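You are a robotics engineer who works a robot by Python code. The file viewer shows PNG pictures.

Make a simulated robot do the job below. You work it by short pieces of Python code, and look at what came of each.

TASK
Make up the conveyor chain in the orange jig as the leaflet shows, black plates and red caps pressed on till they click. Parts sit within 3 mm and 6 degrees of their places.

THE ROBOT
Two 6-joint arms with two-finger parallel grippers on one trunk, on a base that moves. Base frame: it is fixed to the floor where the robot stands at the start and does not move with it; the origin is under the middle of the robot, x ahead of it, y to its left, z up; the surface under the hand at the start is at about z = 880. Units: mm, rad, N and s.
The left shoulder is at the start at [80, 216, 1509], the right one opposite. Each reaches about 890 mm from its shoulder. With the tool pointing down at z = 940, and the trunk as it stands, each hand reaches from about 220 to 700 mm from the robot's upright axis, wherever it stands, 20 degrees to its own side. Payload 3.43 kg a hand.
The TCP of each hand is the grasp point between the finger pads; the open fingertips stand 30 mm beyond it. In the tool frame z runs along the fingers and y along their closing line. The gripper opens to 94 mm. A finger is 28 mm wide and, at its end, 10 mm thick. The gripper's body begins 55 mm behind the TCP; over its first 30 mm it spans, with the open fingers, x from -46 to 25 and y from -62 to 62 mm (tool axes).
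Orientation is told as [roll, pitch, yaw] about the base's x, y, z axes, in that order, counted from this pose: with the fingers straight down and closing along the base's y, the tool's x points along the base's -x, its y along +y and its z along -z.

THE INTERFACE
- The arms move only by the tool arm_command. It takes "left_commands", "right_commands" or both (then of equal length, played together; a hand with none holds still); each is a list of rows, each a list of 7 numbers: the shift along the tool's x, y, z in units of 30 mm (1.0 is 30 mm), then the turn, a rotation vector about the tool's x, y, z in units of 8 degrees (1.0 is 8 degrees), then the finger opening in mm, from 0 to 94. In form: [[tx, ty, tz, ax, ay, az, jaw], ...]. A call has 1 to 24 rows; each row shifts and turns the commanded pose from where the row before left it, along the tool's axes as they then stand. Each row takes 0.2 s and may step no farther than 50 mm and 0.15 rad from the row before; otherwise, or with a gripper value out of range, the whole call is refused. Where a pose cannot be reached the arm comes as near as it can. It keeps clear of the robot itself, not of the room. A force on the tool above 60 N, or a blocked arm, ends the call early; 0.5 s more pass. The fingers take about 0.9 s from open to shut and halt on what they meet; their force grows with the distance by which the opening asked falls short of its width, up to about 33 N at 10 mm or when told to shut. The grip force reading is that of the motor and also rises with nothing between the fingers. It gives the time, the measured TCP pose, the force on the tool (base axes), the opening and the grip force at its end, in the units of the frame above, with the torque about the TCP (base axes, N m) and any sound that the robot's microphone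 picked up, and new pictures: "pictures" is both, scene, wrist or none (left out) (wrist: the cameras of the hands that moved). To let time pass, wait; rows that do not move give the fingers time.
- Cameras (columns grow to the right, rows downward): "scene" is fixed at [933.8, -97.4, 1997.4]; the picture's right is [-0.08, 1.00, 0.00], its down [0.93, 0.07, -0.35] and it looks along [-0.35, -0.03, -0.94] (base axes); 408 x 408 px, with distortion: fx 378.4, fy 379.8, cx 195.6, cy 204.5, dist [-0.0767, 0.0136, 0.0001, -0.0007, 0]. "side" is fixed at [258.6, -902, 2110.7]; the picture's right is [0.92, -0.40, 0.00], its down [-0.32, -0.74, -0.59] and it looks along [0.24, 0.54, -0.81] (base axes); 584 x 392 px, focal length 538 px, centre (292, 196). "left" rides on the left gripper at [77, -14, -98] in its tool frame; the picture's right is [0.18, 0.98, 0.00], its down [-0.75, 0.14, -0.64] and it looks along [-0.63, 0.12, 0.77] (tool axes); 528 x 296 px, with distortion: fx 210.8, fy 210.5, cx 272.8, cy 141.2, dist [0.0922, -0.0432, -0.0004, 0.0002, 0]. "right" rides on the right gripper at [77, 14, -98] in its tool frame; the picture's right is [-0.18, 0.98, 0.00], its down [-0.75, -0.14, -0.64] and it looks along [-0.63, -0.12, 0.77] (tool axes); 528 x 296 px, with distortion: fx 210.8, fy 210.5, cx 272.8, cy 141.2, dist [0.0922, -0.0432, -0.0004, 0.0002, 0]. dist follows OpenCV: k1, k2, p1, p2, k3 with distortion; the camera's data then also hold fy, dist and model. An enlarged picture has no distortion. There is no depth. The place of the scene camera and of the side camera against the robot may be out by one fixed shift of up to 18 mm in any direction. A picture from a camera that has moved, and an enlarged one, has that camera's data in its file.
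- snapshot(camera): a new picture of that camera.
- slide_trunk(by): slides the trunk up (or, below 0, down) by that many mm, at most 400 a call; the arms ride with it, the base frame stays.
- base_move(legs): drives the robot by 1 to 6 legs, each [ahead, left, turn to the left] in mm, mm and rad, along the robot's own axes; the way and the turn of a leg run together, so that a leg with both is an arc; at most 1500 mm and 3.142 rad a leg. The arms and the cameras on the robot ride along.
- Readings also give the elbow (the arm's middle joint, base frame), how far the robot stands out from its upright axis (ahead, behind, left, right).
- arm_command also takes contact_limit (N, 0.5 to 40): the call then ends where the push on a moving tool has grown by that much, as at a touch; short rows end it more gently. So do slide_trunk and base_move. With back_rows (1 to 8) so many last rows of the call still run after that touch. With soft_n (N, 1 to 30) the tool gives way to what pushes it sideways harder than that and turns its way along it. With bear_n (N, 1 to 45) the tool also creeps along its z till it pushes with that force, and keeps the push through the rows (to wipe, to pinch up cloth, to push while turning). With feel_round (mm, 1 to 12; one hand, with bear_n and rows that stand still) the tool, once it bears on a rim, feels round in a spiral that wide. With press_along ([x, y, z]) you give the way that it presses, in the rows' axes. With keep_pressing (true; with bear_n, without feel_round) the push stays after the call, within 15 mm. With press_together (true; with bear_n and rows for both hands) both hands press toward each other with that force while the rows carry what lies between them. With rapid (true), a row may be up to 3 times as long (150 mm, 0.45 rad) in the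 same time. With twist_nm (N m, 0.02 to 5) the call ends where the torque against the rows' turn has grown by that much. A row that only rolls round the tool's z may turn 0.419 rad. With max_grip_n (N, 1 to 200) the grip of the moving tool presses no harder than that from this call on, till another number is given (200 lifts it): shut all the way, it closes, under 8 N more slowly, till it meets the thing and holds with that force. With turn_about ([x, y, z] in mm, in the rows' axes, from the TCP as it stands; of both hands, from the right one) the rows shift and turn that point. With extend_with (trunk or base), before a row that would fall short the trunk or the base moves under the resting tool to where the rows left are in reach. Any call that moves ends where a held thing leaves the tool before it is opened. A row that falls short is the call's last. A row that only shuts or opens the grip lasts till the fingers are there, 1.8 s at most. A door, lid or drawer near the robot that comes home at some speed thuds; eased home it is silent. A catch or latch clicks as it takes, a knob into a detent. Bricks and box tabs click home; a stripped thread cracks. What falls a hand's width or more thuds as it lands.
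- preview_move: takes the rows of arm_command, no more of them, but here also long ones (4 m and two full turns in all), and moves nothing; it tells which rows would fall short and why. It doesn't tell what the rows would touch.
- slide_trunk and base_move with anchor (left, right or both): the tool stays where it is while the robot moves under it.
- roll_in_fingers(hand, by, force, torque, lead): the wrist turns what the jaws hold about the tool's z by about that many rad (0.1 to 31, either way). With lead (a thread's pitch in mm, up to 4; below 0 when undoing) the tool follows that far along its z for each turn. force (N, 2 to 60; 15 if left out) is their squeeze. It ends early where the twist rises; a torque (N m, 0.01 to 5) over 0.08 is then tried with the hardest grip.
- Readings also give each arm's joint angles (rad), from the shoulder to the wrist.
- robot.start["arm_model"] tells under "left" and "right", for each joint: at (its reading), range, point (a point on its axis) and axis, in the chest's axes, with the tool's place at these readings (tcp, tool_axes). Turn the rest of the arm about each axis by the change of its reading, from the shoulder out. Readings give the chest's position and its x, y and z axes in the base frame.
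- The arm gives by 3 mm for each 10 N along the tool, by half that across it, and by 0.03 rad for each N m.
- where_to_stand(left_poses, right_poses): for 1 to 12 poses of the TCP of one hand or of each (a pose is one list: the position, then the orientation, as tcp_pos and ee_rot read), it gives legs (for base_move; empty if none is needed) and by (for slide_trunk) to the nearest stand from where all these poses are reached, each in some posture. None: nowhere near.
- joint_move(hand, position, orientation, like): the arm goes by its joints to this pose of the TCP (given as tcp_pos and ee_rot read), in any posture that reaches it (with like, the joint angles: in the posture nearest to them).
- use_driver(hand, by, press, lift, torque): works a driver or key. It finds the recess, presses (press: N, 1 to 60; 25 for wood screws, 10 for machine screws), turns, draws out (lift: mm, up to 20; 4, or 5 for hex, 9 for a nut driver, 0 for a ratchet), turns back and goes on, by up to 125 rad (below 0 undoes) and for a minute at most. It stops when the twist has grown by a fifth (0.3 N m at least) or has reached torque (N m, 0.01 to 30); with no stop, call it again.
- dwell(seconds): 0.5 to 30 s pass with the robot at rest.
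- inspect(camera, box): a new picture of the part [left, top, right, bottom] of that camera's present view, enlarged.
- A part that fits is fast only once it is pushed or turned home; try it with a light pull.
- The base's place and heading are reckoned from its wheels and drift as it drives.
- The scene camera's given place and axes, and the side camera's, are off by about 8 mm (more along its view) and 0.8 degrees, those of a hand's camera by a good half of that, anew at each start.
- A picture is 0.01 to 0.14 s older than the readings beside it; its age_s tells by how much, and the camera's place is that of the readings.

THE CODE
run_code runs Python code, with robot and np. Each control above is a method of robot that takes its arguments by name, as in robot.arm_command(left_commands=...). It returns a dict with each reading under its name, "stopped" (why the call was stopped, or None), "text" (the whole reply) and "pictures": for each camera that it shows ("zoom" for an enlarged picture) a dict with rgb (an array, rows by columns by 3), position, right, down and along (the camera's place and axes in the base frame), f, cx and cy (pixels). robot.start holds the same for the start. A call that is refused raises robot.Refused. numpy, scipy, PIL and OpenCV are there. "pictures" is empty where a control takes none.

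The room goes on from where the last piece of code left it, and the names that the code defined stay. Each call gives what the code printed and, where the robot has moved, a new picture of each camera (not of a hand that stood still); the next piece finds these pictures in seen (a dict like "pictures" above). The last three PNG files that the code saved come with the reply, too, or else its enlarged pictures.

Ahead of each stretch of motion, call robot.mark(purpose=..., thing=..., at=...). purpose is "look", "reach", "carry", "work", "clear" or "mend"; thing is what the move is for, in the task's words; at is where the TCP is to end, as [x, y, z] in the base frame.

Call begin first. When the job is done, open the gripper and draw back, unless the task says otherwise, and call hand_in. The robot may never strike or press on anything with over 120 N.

Request:
begin()

```text
The code runs in /workdir/runs/start0.
time: 0.0
left_tcp_pos: [608.3, 168.9, 1113.3]
left_ee_rot: [-0.001, -0.002, -0.001]
left_wrist_force: [0.2, -0.2, -0.2]
left_torque: [-0.03, 0.02, 0.01]
left_opening: 94.1
left_gripper_force: 0.1
left_joint angles: [-0.087, 0.565, 0.0, 1.424, 0.0, -1.99, 0.087]
left_elbow: [304.5, 197.9, 1222.9]
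right_tcp_pos: [495.6, -327.9, 999.0]
right_ee_rot: [0.0, 0.0, 0.001]
right_wrist_force: [0.5, -0.4, 0.4]
right_torque: [-0.01, 0.01, 0.02]
right_opening: 94.1
right_gripper_force: 0.1
right_joint angles: [0.265, 0.211, 0.0, 1.609, 0.0, -1.822, -0.265]
right_elbow: [189.0, -245.4, 1162.9]
trunk travel left (down, up): [-840.0, 0.0]
robot x, y, heading: [-1.8, -0.3, 0.002]
stands out: [655.0, 332.0, 304.0, 390.0]
chest position: [0.3, 0.1, 1507.4]
chest axes: [[1.0, 0.0, -0.0003], [0.0, 1.0, 0.0], [0.0003, 0.0, 1.0]]
at 0 s; pictures: scene, right, left, side
```

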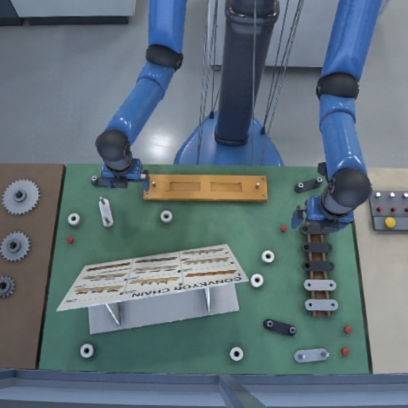

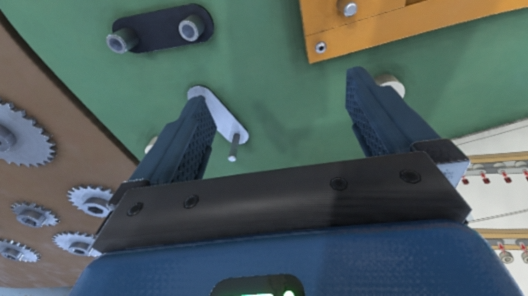

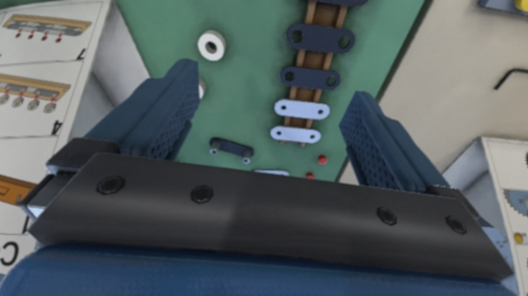

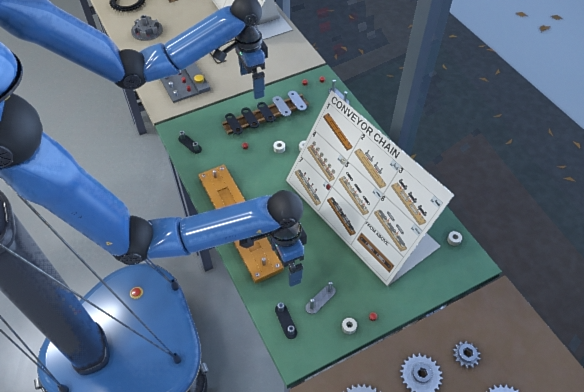

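```python
from PIL import Image
import cv2, json
def save(im,name,s=1):
    if isinstance(im,dict): im=im['rgb']
    im=Image.fromarray(np.asarray(im).astype(np.uint8))
    if s!=1: im=im.resize((int(im.width*s),int(im.height*s)),Image.LANCZOS)
    im.save(name)
r=robot.inspect(camera='side',box=[280,85,460,290])
z=r['pictures']['zoom']
print(r['text']); print({k:(v if k!='rgb' else v.shape) for k,v in z.items()})
save(z,'a.png')
print(robot.start.keys())
print(robot.start['arm_model'])
for c,p in robot.start['pictures'].items(): print(c,{k:(v if k!='rgb' else v.shape) for k,v in p.items()})
```

```text
1.91 times; it has an f, cx and cy of its own
{'position': array([ 258.6, -902. , 2110.7]), 'right': array([ 0.9159, -0.4014,  0.    ]), 'down': array([-0.3241, -0.7395, -0.5901]), 'along': array([ 0.2369,  0.5404, -0.8074]), 'f': 1029.7, 'cx': 142.8, 'cy': 212.3, 'age_s': 0.04, 'rgb': (392, 584, 3)}
dict_keys(['stopped', 'text', 'time', 'left_tcp_pos', 'left_ee_rot', 'left_wrist_force', 'left_torque', 'left_opening', 'left_gripper_force', 'left_joint angles', 'left_elbow', 'right_tcp_pos', 'right_ee_rot', 'right_wrist_force', 'right_torque', 'right_opening', 'right_gripper_force', 'right_joint angles', 'right_elbow', 'trunk travel left (down, up)', 'robot x, y, heading', 'stands out', 'chest position', 'chest axes', 'pictures', 'arm_model'])
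{'left': {'at': [-0.08744, 0.56618, 0.0, 1.42367, 0.0, -1.98985, 0.08744], 'range': [[-1.8675, 1.8675], [-1.15192, 2.16421], [0.0, 0.0], [0.03491, 2.56563], [-2.86234, 2.86234], [-2.00713, 2.00713], [-3.00197, 3.00197]], 'point': [[79.6, 215.7, 102.1], [79.6, 215.7, 0.2], [137.7, 210.6, -91.5], [304.5, 196.0, -285.7], [411.9, 186.5, -278.2], [608.4, 169.3, -190.3], [608.5, 169.3, -260.3]], 'axis': [[-0.0003, 0.0, 1.0], [-0.0873, -0.9962, 0.0], [0.0, 0.0, 0.0], [-0.0873, -0.9962, 0.0], [-0.9099, 0.0798, -0.4071], [-0.0873, -0.9962, 0.0], [-0.0003, 0.0, 1.0]], 'slides': [False, False, False, False, False, False, False], 'tcp': [608.5, 169.3, -395.3], 'tool_axes': [[-1.0, 0.0, -0.0003], [0.0, 1.0, 0.0], [0.0003, 0.0, -1.0]]}, 'right': {'at': [0.26477, 0.21171, 0.0, 1.60989, 0.0, -1.8216, -0.26477], 'range': [[-1.8675, 1.8675], [-1.15192, 2.16421], [0.0, 0.0], [0.03491, 2.56563], [-2.86234, 2.86234], [-2.00713, 2.00713], [-3.00197, 3.00197]], 'point': [[79.6, -215.6, 102.1], [79.6, -215.6, 0.2], [101.7, -221.6, -106.1], [188.1, -245.0, -346.3], [292.0, -273.1, -356.9], [493.9, -327.9, -303.3], [493.9, -327.9, -373.3]], 'axis': [[0.0003, 0.0, -1.0], [-0.2616, -0.9652, 0.0], [0.0, 0.0, 0.0], [-0.2616, -0.9652, 0.0], [0.9349, -0.2535, 0.2484], [-0.2617, -0.9652, 0.0], [0.0002, -0.0001, -1.0]], 'slides': [False, False, False, False, False, False, False], 'tcp': [493.9, -327.9, -508.3], 'tool_axes': [[-1.0, 0.0, -0.0002], [0.0, 1.0, -0.0001], [0.0002, -0.0001, -1.0]]}}
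scene {'position': array([ 933.8,  -97.4, 1997.4]), 'right': array([-0.0764,  0.9971,  0.    ]), 'down': array([ 0.9329,  0.0714, -0.3531]), 'along': array([-0.3521, -0.027 , -0.9356]), 'f': 378.4, 'cx': 195.6, 'cy': 204.5, 'fy': 379.8, 'dist': array([-0.0767,  0.0136,  0.0001, -0.0007,  0.    ]), 'model': 'radial', 'age_s': 0.014, 'rgb': (408, 408, 3)}
right {'position': array([ 418.6, -313.7, 1098.3]), 'right': array([1.833e-01, 9.831e-01, 5.000e-04]), 'down': array([ 0.7534, -0.1408,  0.6423]), 'along': array([ 0.6315, -0.1173, -0.7664]), 'f': 210.8, 'cx': 272.8, 'cy': 141.2, 'fy': 210.5, 'dist': array([ 0.0922, -0.0432, -0.0004,  0.0002,  0.    ]), 'model': 'radial', 'age_s': 0.033, 'rgb': (296, 528, 3)}
left {'position': array([ 532.3,  154.6, 1210.6]), 'right': array([-0.1848,  0.9828, -0.001 ]), 'down': array([0.7541, 0.1424, 0.6412]), 'along': array([ 0.6303,  0.1177, -0.7674]), 'f': 210.8, 'cx': 272.8, 'cy': 141.2, 'fy': 210.5, 'dist': array([ 0.0922, -0.0432, -0.0004,  0.0002,  0.    ]), 'model': 'radial', 'age_s': 0.034, 'rgb': (296, 528, 3)}
side {'position': array([ 258.6, -902. , 2110.7]), 'right': array([ 0.9159, -0.4014,  0.    ]), 'down': array([-0.3241, -0.7395, -0.5901]), 'along': array([ 0.2369,  0.5404, -0.8074]), 'f': 538.5, 'cx': 292.0, 'cy': 196.0, 'age_s': 0.04, 'rgb': (392, 584, 3)}
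at 0 s; pictures: a.png
```

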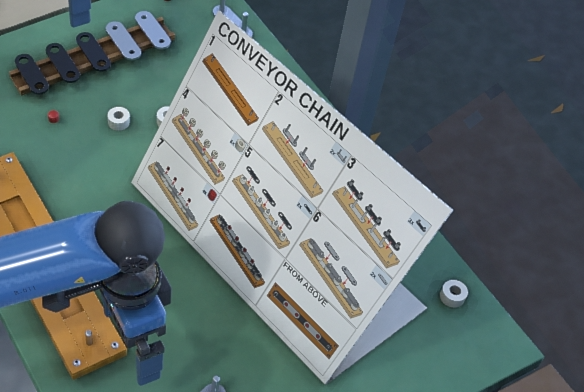

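```python
def mosaic(cam,box,S=6):
    # undistorted mosaic in the base camera's pinhole pixel coordinates * S
    base=robot.snapshot(camera=cam)['pictures'][cam]
    H,W=base['rgb'].shape[:2]
    f0,cx0,cy0=base['f'],base['cx'],base['cy']
    w=W/S; h=H/S
    x0,y0,x1,y1=box
    out=np.zeros((int((y1-y0)*S),int((x1-x0)*S),3),np.float32); wt=np.zeros(out.shape[:2],np.float32)
    xs=np.linspace(x0,max(x0,x1-w),int(np.ceil((x1-x0-w)/(w*0.85)))+1) if x1-x0>w else [x0]
    ys=np.linspace(y0,max(y0,y1-h),int(np.ceil((y1-y0-h)/(h*0.85)))+1) if y1-y0>h else [y0]
    for x in xs:
        for y in ys:
            z=robot.inspect(camera=cam,box=[int(x),int(y),int(min(W,x+w)),int(min(H,y+h))])['pictures']['zoom']
            k=f0*S/z['f']
            M=np.array([[k,0,(cx0-x0)*S-k*z['cx']],[0,k,(cy0-y0)*S-k*z['cy']]])
            im=z['rgb'].astype(np.float32)
            m=np.zeros(im.shape[:2],np.float32); m[2:-2,2:-2]=1
            out+=cv2.warpAffine(im*m[...,None],M,out.shape[1::-1]); wt+=cv2.warpAffine(m,M,out.shape[1::-1])
    out/=np.maximum(wt,1e-3)[...,None]
    d=dict(base); d['rgb']=out.clip(0,255).astype(np.uint8); d['f']=f0*S; d['cx']=(cx0-x0)*S; d['cy']=(cy0-y0)*S
    d.pop('dist',None); d.pop('fy',None)
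    return d
L=mosaic('side',[275,80,465,295])
save(L,'a.png')
print(L['rgb'].shape)
```

```text
(1290, 1140, 3)
at 0 s; pictures: a.png
```

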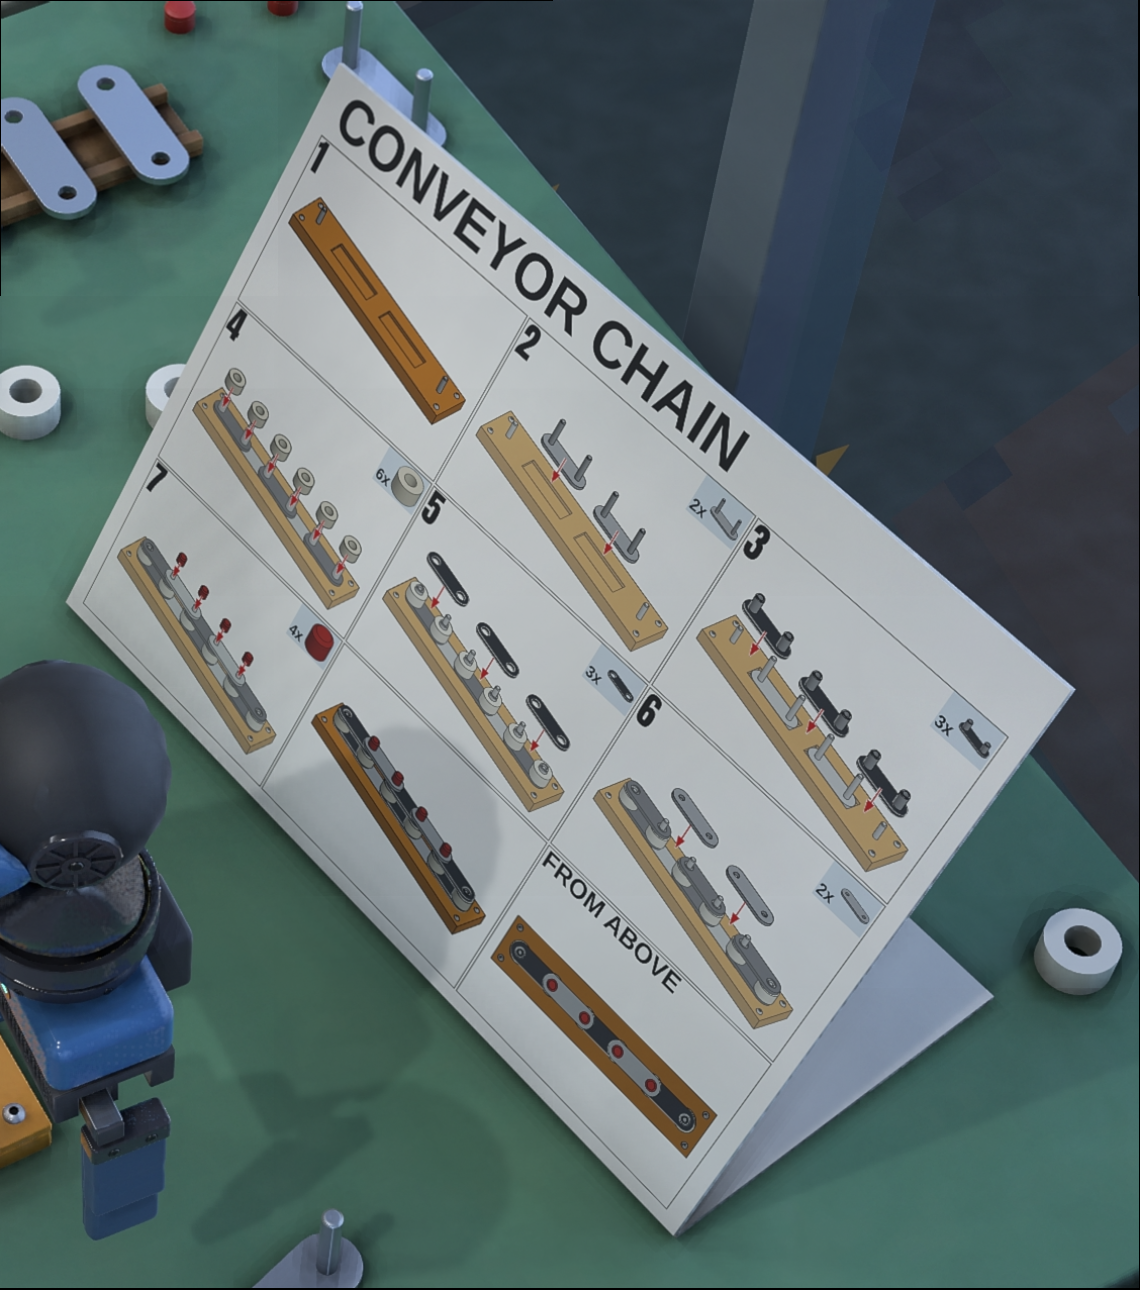

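```python
src=np.float32([[341,63],[1075,689],[676,1236],[66,602]]); dst=np.float32([[0,0],[1800,0],[1800,1400],[0,1400]])
Hh=cv2.getPerspectiveTransform(src,dst)
save(cv2.warpPerspective(L['rgb'],Hh,(1800,1400),flags=cv2.INTER_CUBIC),'a.png')
SC=mosaic('scene',[30,150,385,385])
SD=mosaic('side',[140,50,520,392])
save(SC,'b.png',0.8); save(SD,'c.png',0.7)
```

```text
at 0 s; pictures: a.png, b.png, c.png
```

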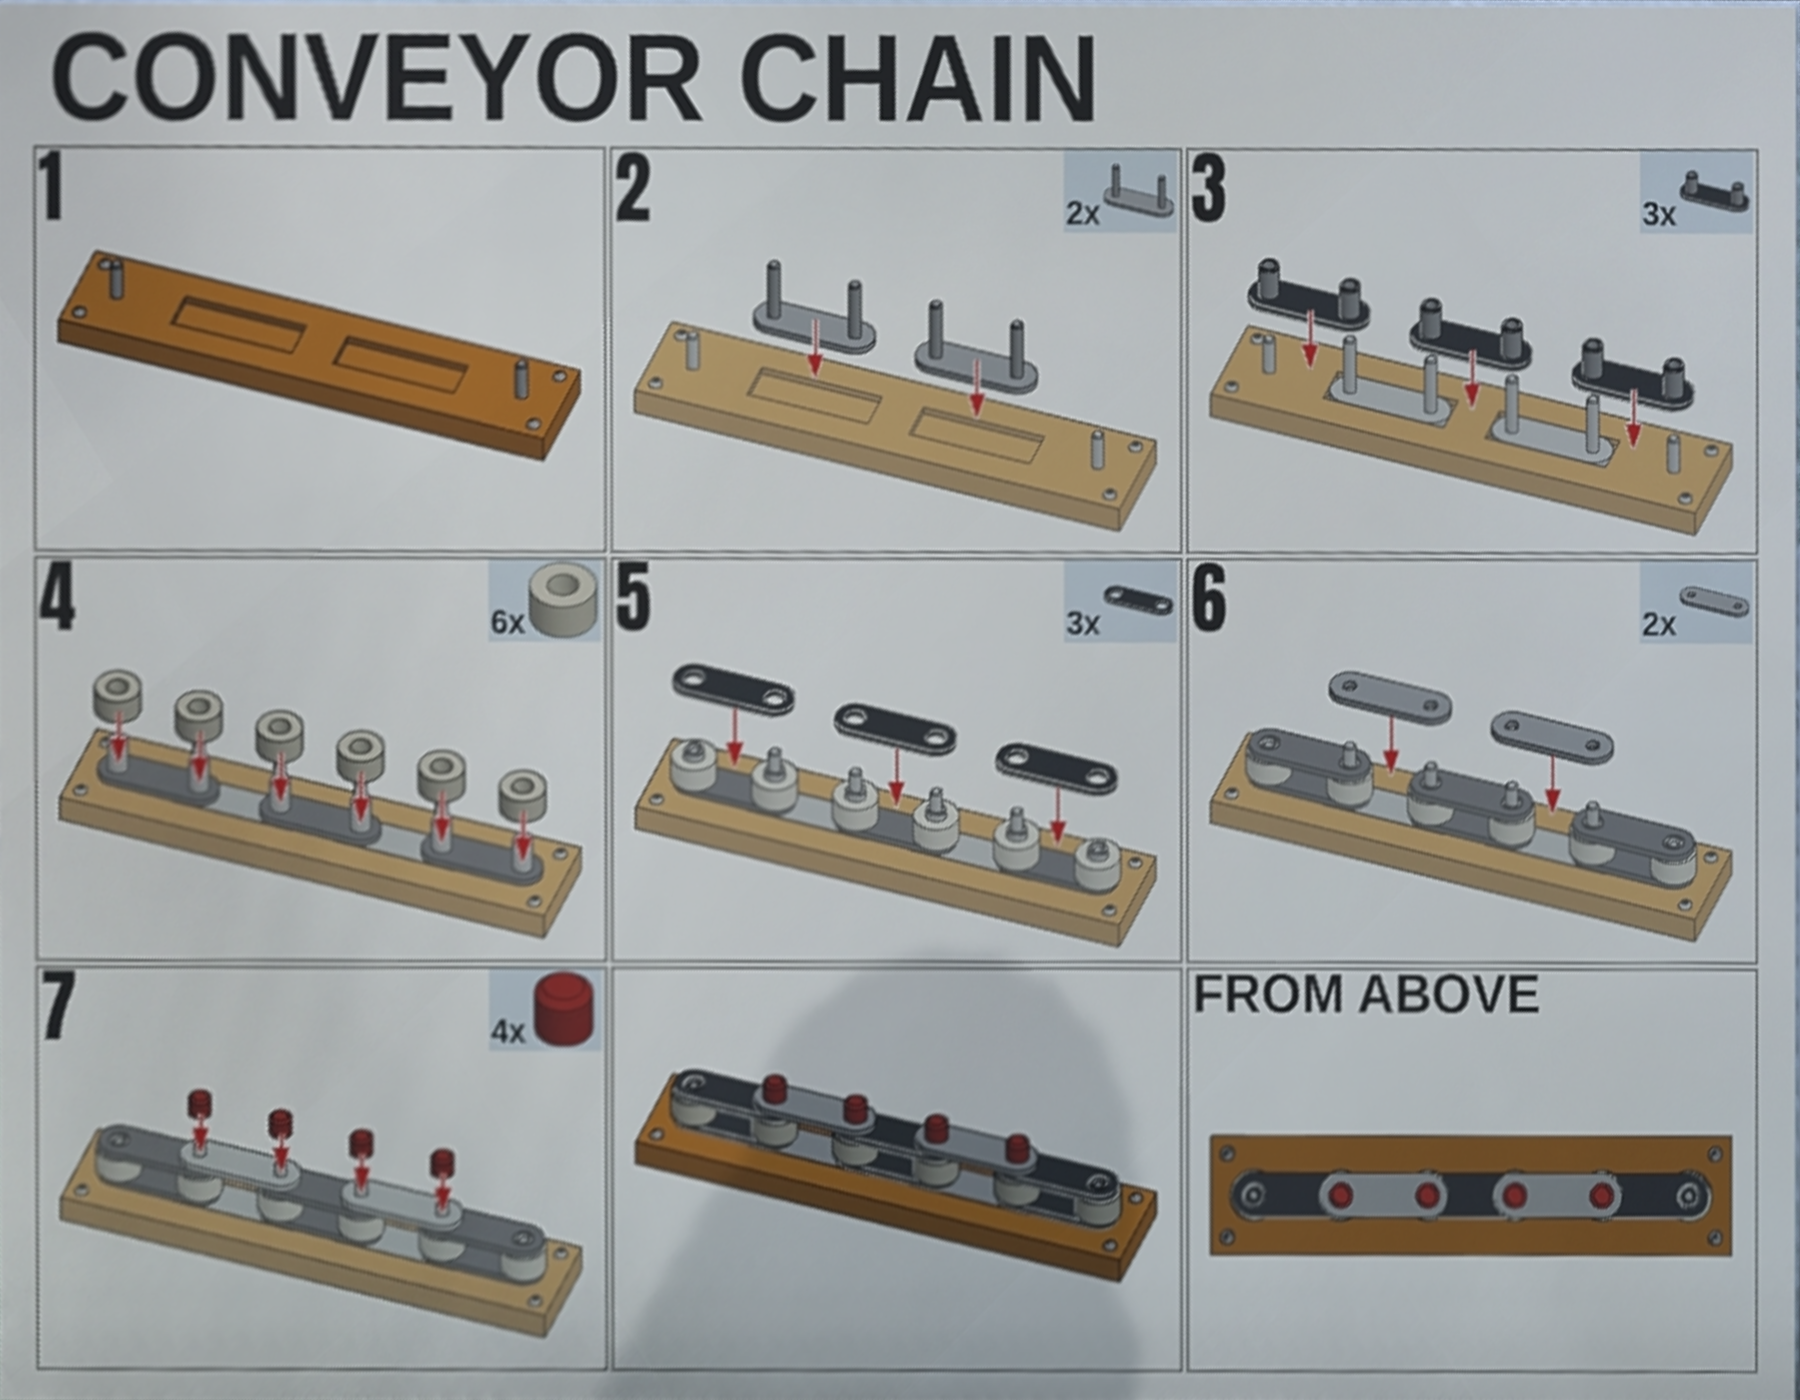

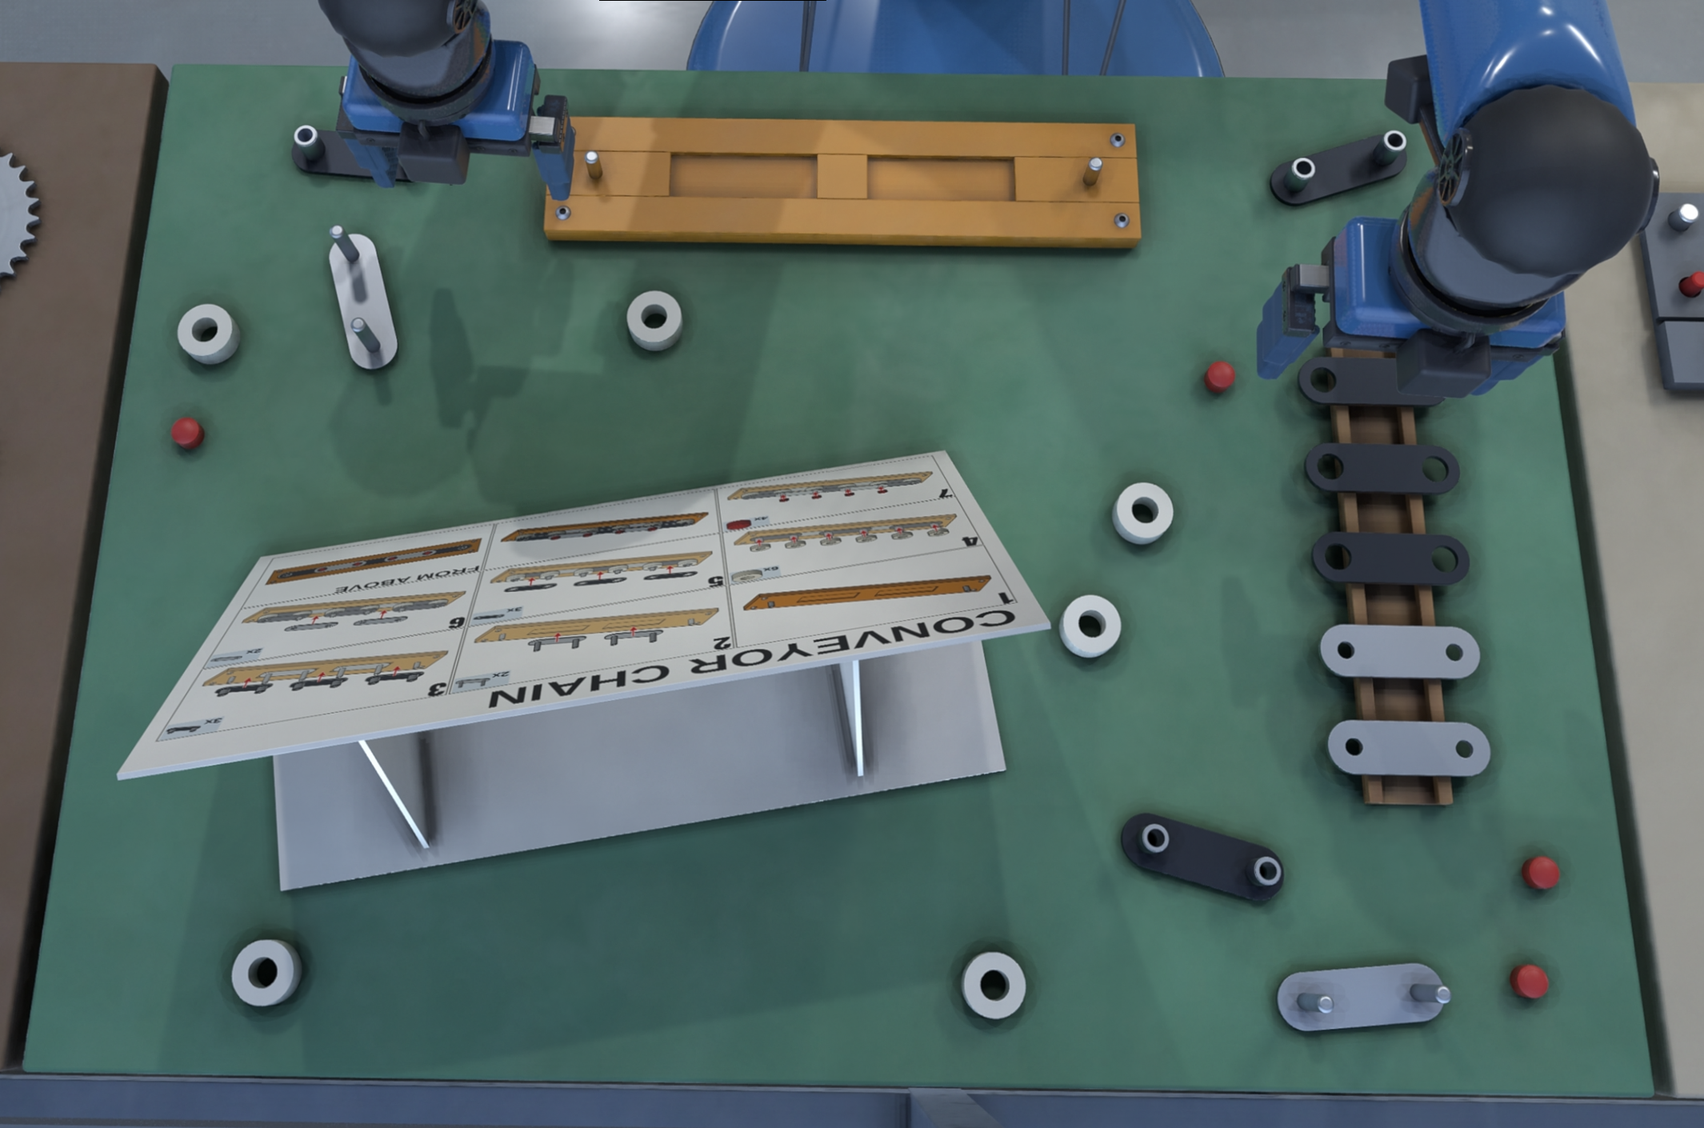

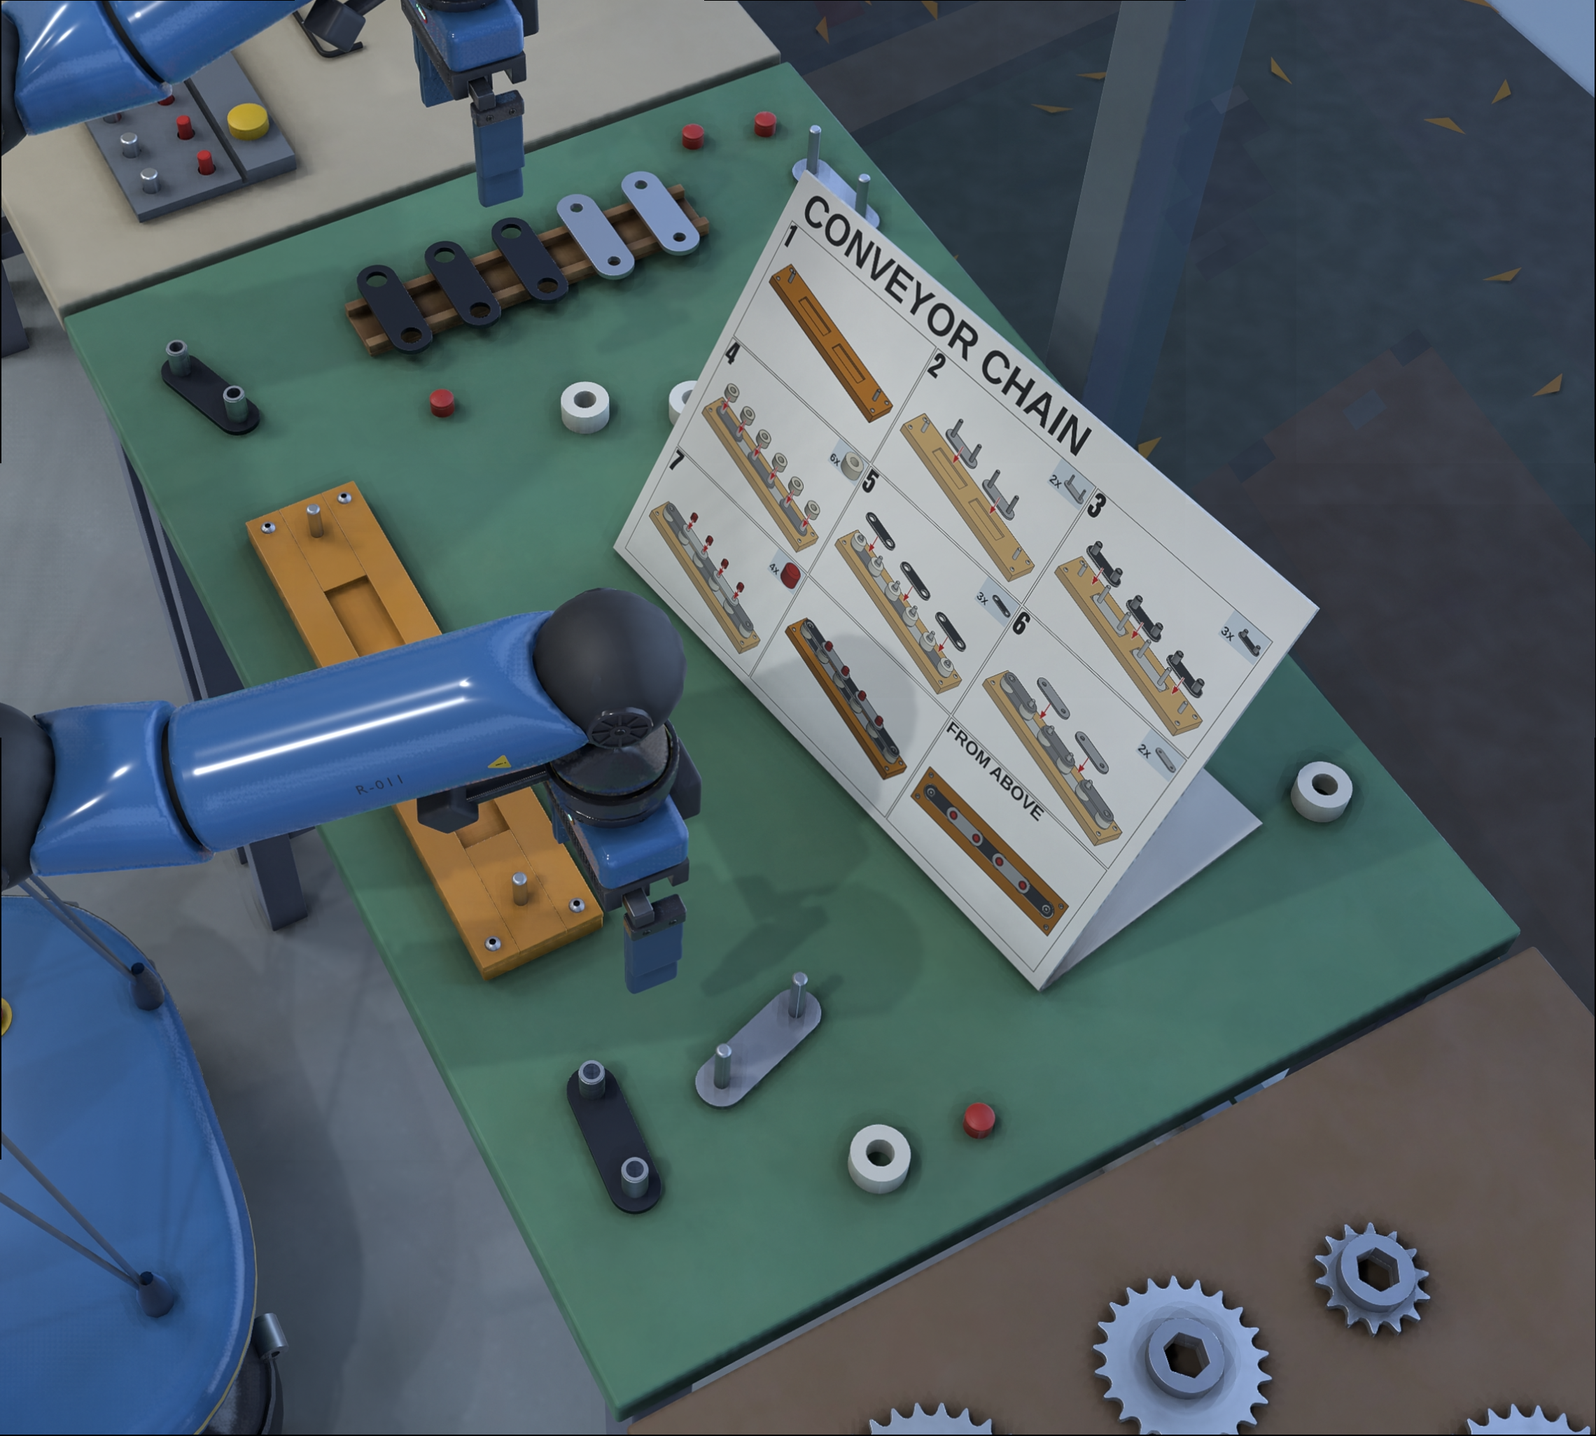

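```python
from scipy.spatial.transform import Rotation as Rot
from scipy.optimize import least_squares
def proj(c,P):
    P=np.atleast_2d(np.asarray(P,float))-c['position']
    z=P@c['along']
    return np.stack([c['cx']+c['f']*(P@c['right'])/z,c['cy']+c['f']*(P@c['down'])/z],-1)
def ray(c,uv):
    d=c['along']+c['right']*(uv[0]-c['cx'])/c['f']+c['down']*(uv[1]-c['cy'])/c['f']
    return d/np.linalg.norm(d)
def hit(c,uv,z):
    d=ray(c,uv); return c['position']+d*(z-c['position'][2])/d[2]
def tri(obs):
    A=np.zeros((3,3)); b=np.zeros(3)
    for c,uv in obs:
        d=ray(c,uv); M=np.eye(3)-np.outer(d,d); A+=M; b+=M@c['position']
    P=np.linalg.solve(A,b)
    return P,[np.linalg.norm(np.cross(ray(c,uv),P-c['position'])) for c,uv in obs]
R0=mosaic('right',[0,0,528,296],S=3)
L0=mosaic('left',[0,0,528,296],S=3)
save(R0,'a.png'); save(L0,'b.png')
np.set_printoptions(precision=2,suppress=True,linewidth=160)
pts={'jigpinR':((592,158),(519,878)),'jigpinL':((1095,163),(314,510)),
'screwRf':((563,212),(577,905)),'screwLf':((1122,219),(345,497)),'screwLn':((1118,139),(268,527)),
'pinA1':((337,232),(723,1049)),'pinA2':((357,324),(799,977)),
'pinB1':((1325,1004),(864,178)),'pinB2':((1443,994),(815,129)),
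'bushA1':((305,135),(634,1169)),'bushB1':((1302,169),(234,395)),'bushB2':((1393,141),(177,348)),
'rolA':((205,329),(880,1152)),'rolC':((1143,509),(585,399)),'rolE':((263,972),(1324,784)),
'capA':((186,431),(979,1117)),'capB':((1220,375),(441,399)),'capC':((1543,872),(693,133)),'capD':((1531,981),(765,120)),
'leafTL':((1050,628),(806,171)),'leafTR':((118,775),(1319,608)),'leafBL':((945,451),(614,547)),'leafBR':((261,557),(1041,990)),
'g2a':((1354,746),(679,237)),'g2b':((1464,748),(641,184)),'b2a':((1330,466),(480,311)),'b2b':((1435,468),(445,255))}
for k,(a,b) in pts.items():
    P,e=tri([(SC,np.array(a)/0.8),(SD,np.array(b)/0.7)]); print(k,P,np.round(e,1))
```

```text
jigpinR [ 465.29 -261.98  924.12] [4. 4.]
jigpinL [443.4   61.33 918.58] [1.7 1.7]
screwRf [ 494.64 -280.18  899.97] [3.9 3.9]
screwLf [470.76  83.49 893.84] [1.9 1.9]
screwLn [413.5   79.92 893.74] [1.6 1.6]
pinA1 [ 530.07 -414.93  930.21] [5.4 5.4]
pinA2 [ 589.68 -391.99  930.62] [5.8 5.8]
pinB1 [936.05 200.84 914.65] [6.2 6.2]
pinB2 [926.31 266.25 913.49] [5.8 5.8]
bushA1 [ 457.7  -452.96  912.35] [4.7 4.7]
bushB1 [428.19 200.51 898.39] [1.6 1.6]
bushB2 [403.82 260.71 898.8 ] [1.2 1.2]
rolA [ 591.4  -495.85  901.85] [5.7 5.7]
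rolC [660.71 101.14 890.17] [4.2 4.2]
rolE [ 963.31 -389.93  898.29] [8.3 8.3]
capA [ 655.97 -497.35  893.69] [6.4 6.4]
capB [567.67 150.75 881.24] [3.4 3.4]
capC [855.68 340.53 873.98] [4.7 4.7]
capD [915.49 329.92 874.65] [5.6 5.6]
leafTL [ 780.16   15.27 1136.95] [5.6 5.6]
leafTR [ 878.67 -402.69 1147.77] [7.8 7.8]
leafBL [630.09 -22.37 878.84] [4.2 4.2]
leafBR [ 730.48 -438.5   887.32] [5.8 5.8]
g2a [793.08 229.35 883.43] [4.7 4.7]
g2b [789.54 294.45 883.5 ] [4.3 4.3]
b2a [623.89 218.23 884.64] [2.9 2.9]
b2b [620.48 283.7  884.57] [2.5 2.5]
at 0 s; pictures: a.png, b.png
```

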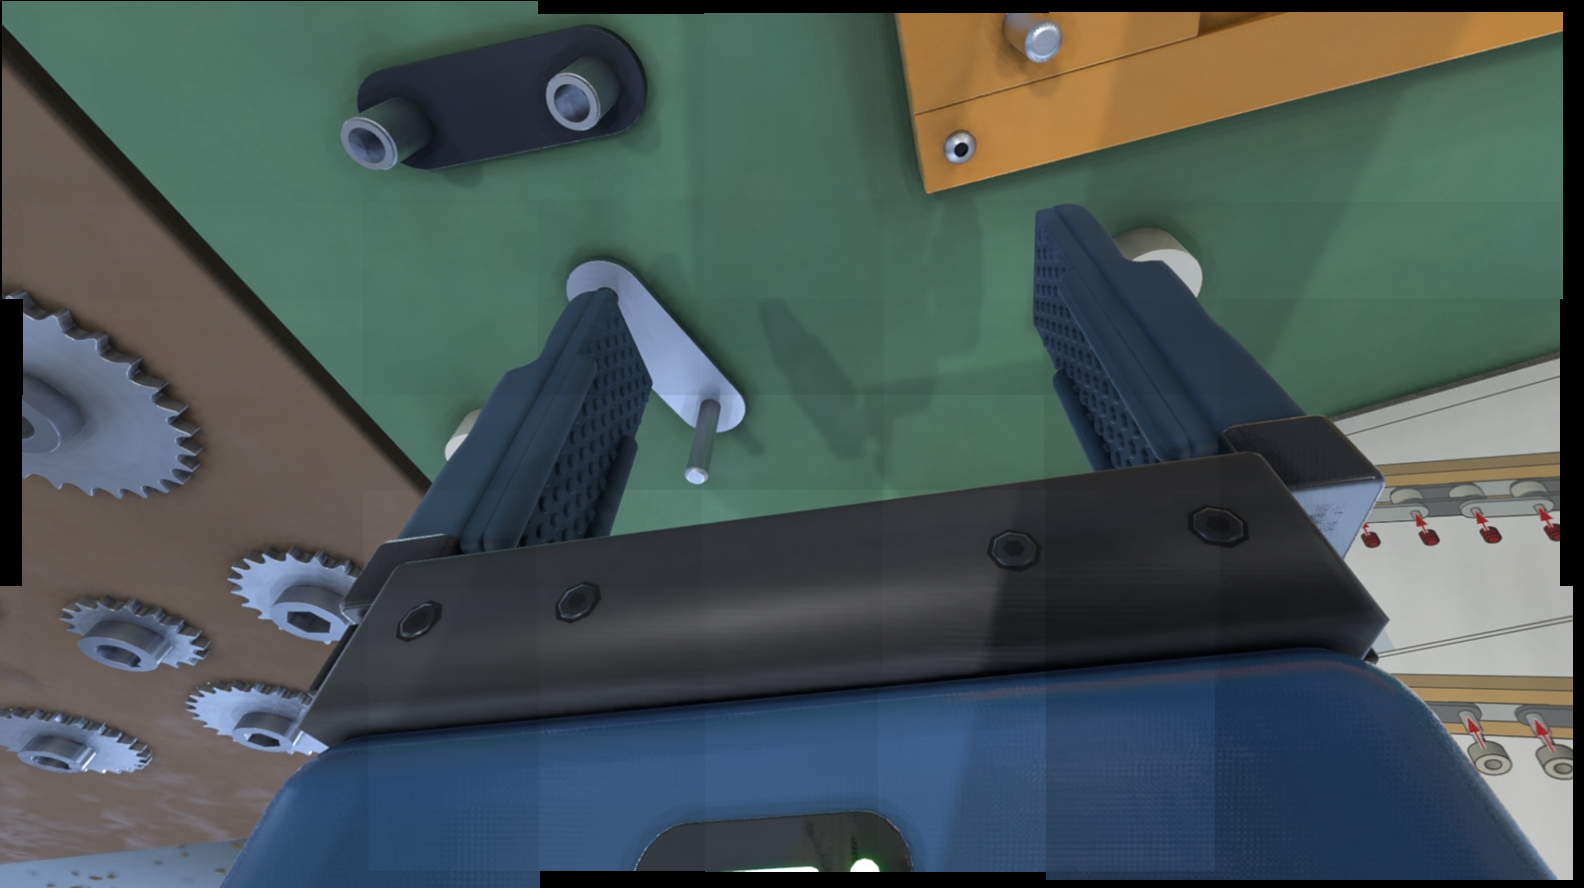

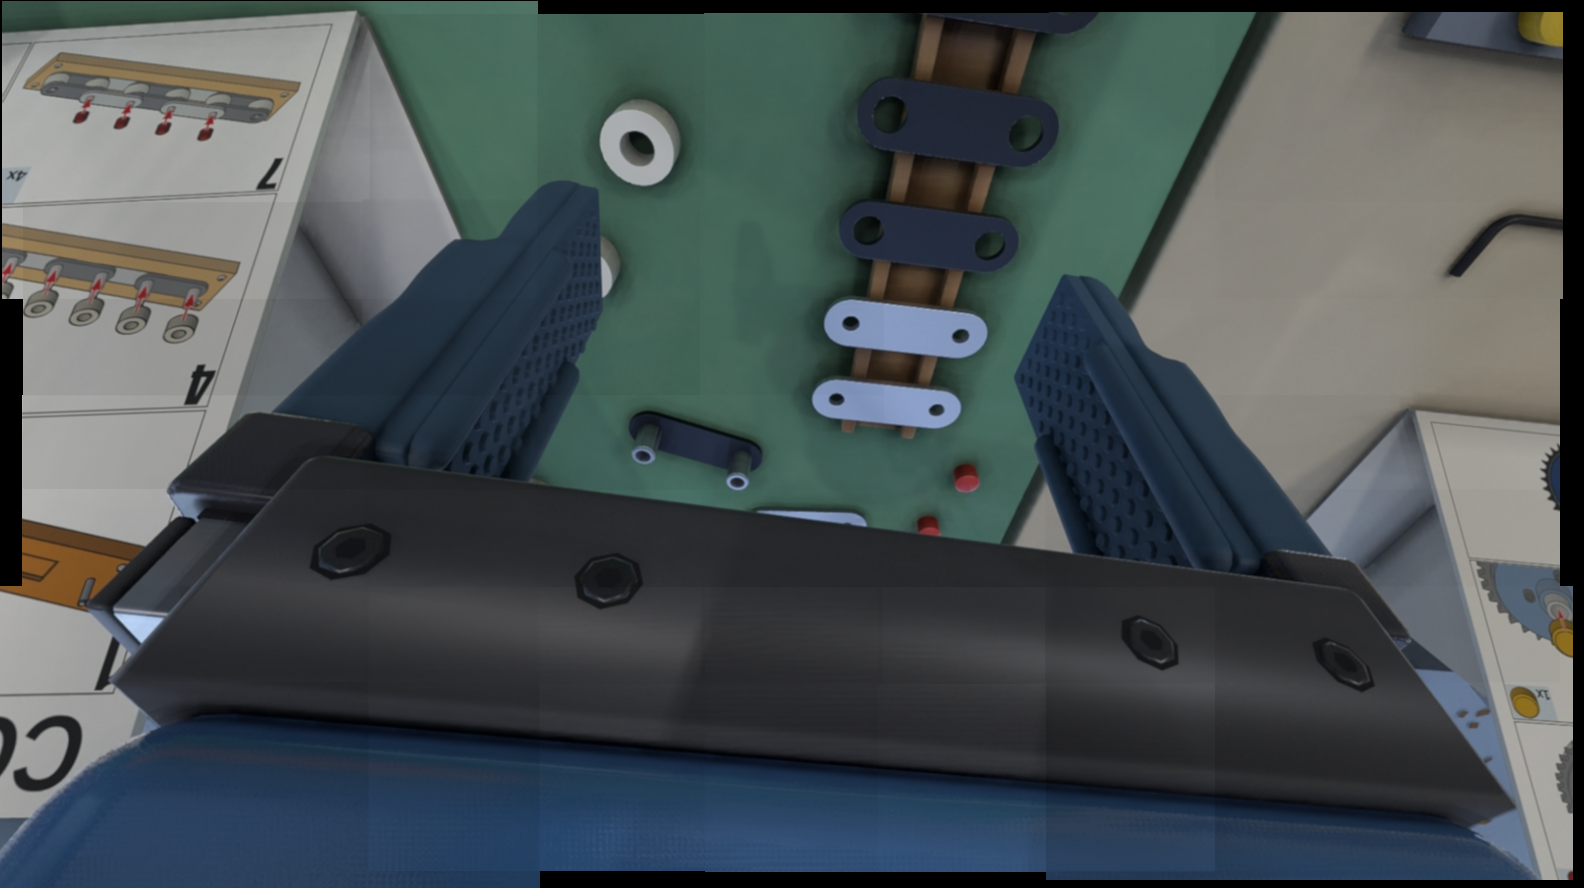

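```python
def crop(c,uv,h=100,s=2):
    im=Image.fromarray(c['rgb']).crop((int(uv[0]-h),int(uv[1]-h),int(uv[0]+h),int(uv[1]+h)))
    return np.array(im.resize((int(2*h*s),int(2*h*s)),Image.BICUBIC))
def tile(ims,n):
    h=max(i.shape[0] for i in ims); w=max(i.shape[1] for i in ims)
    out=np.zeros((h*((len(ims)+n-1)//n),w*n,3),np.uint8)
    for k,i in enumerate(ims): out[k//n*h:k//n*h+i.shape[0],k%n*w:k%n*w+i.shape[1]]=i
    return out
def gam(im,g=0.6): return (255*(im/255.)**g).astype(np.uint8)
R6=mosaic('right',[100,0,430,200],S=6); L6=mosaic('left',[170,0,430,200],S=6)
save(gam(R6['rgb']),'a.png'); save(gam(L6['rgb']),'b.png')
B=mosaic('side',[60,180,300,392],S=4); save(gam(B['rgb']),'c.png')
```

```text
at 0 s; pictures: a.png, b.png, c.png
```

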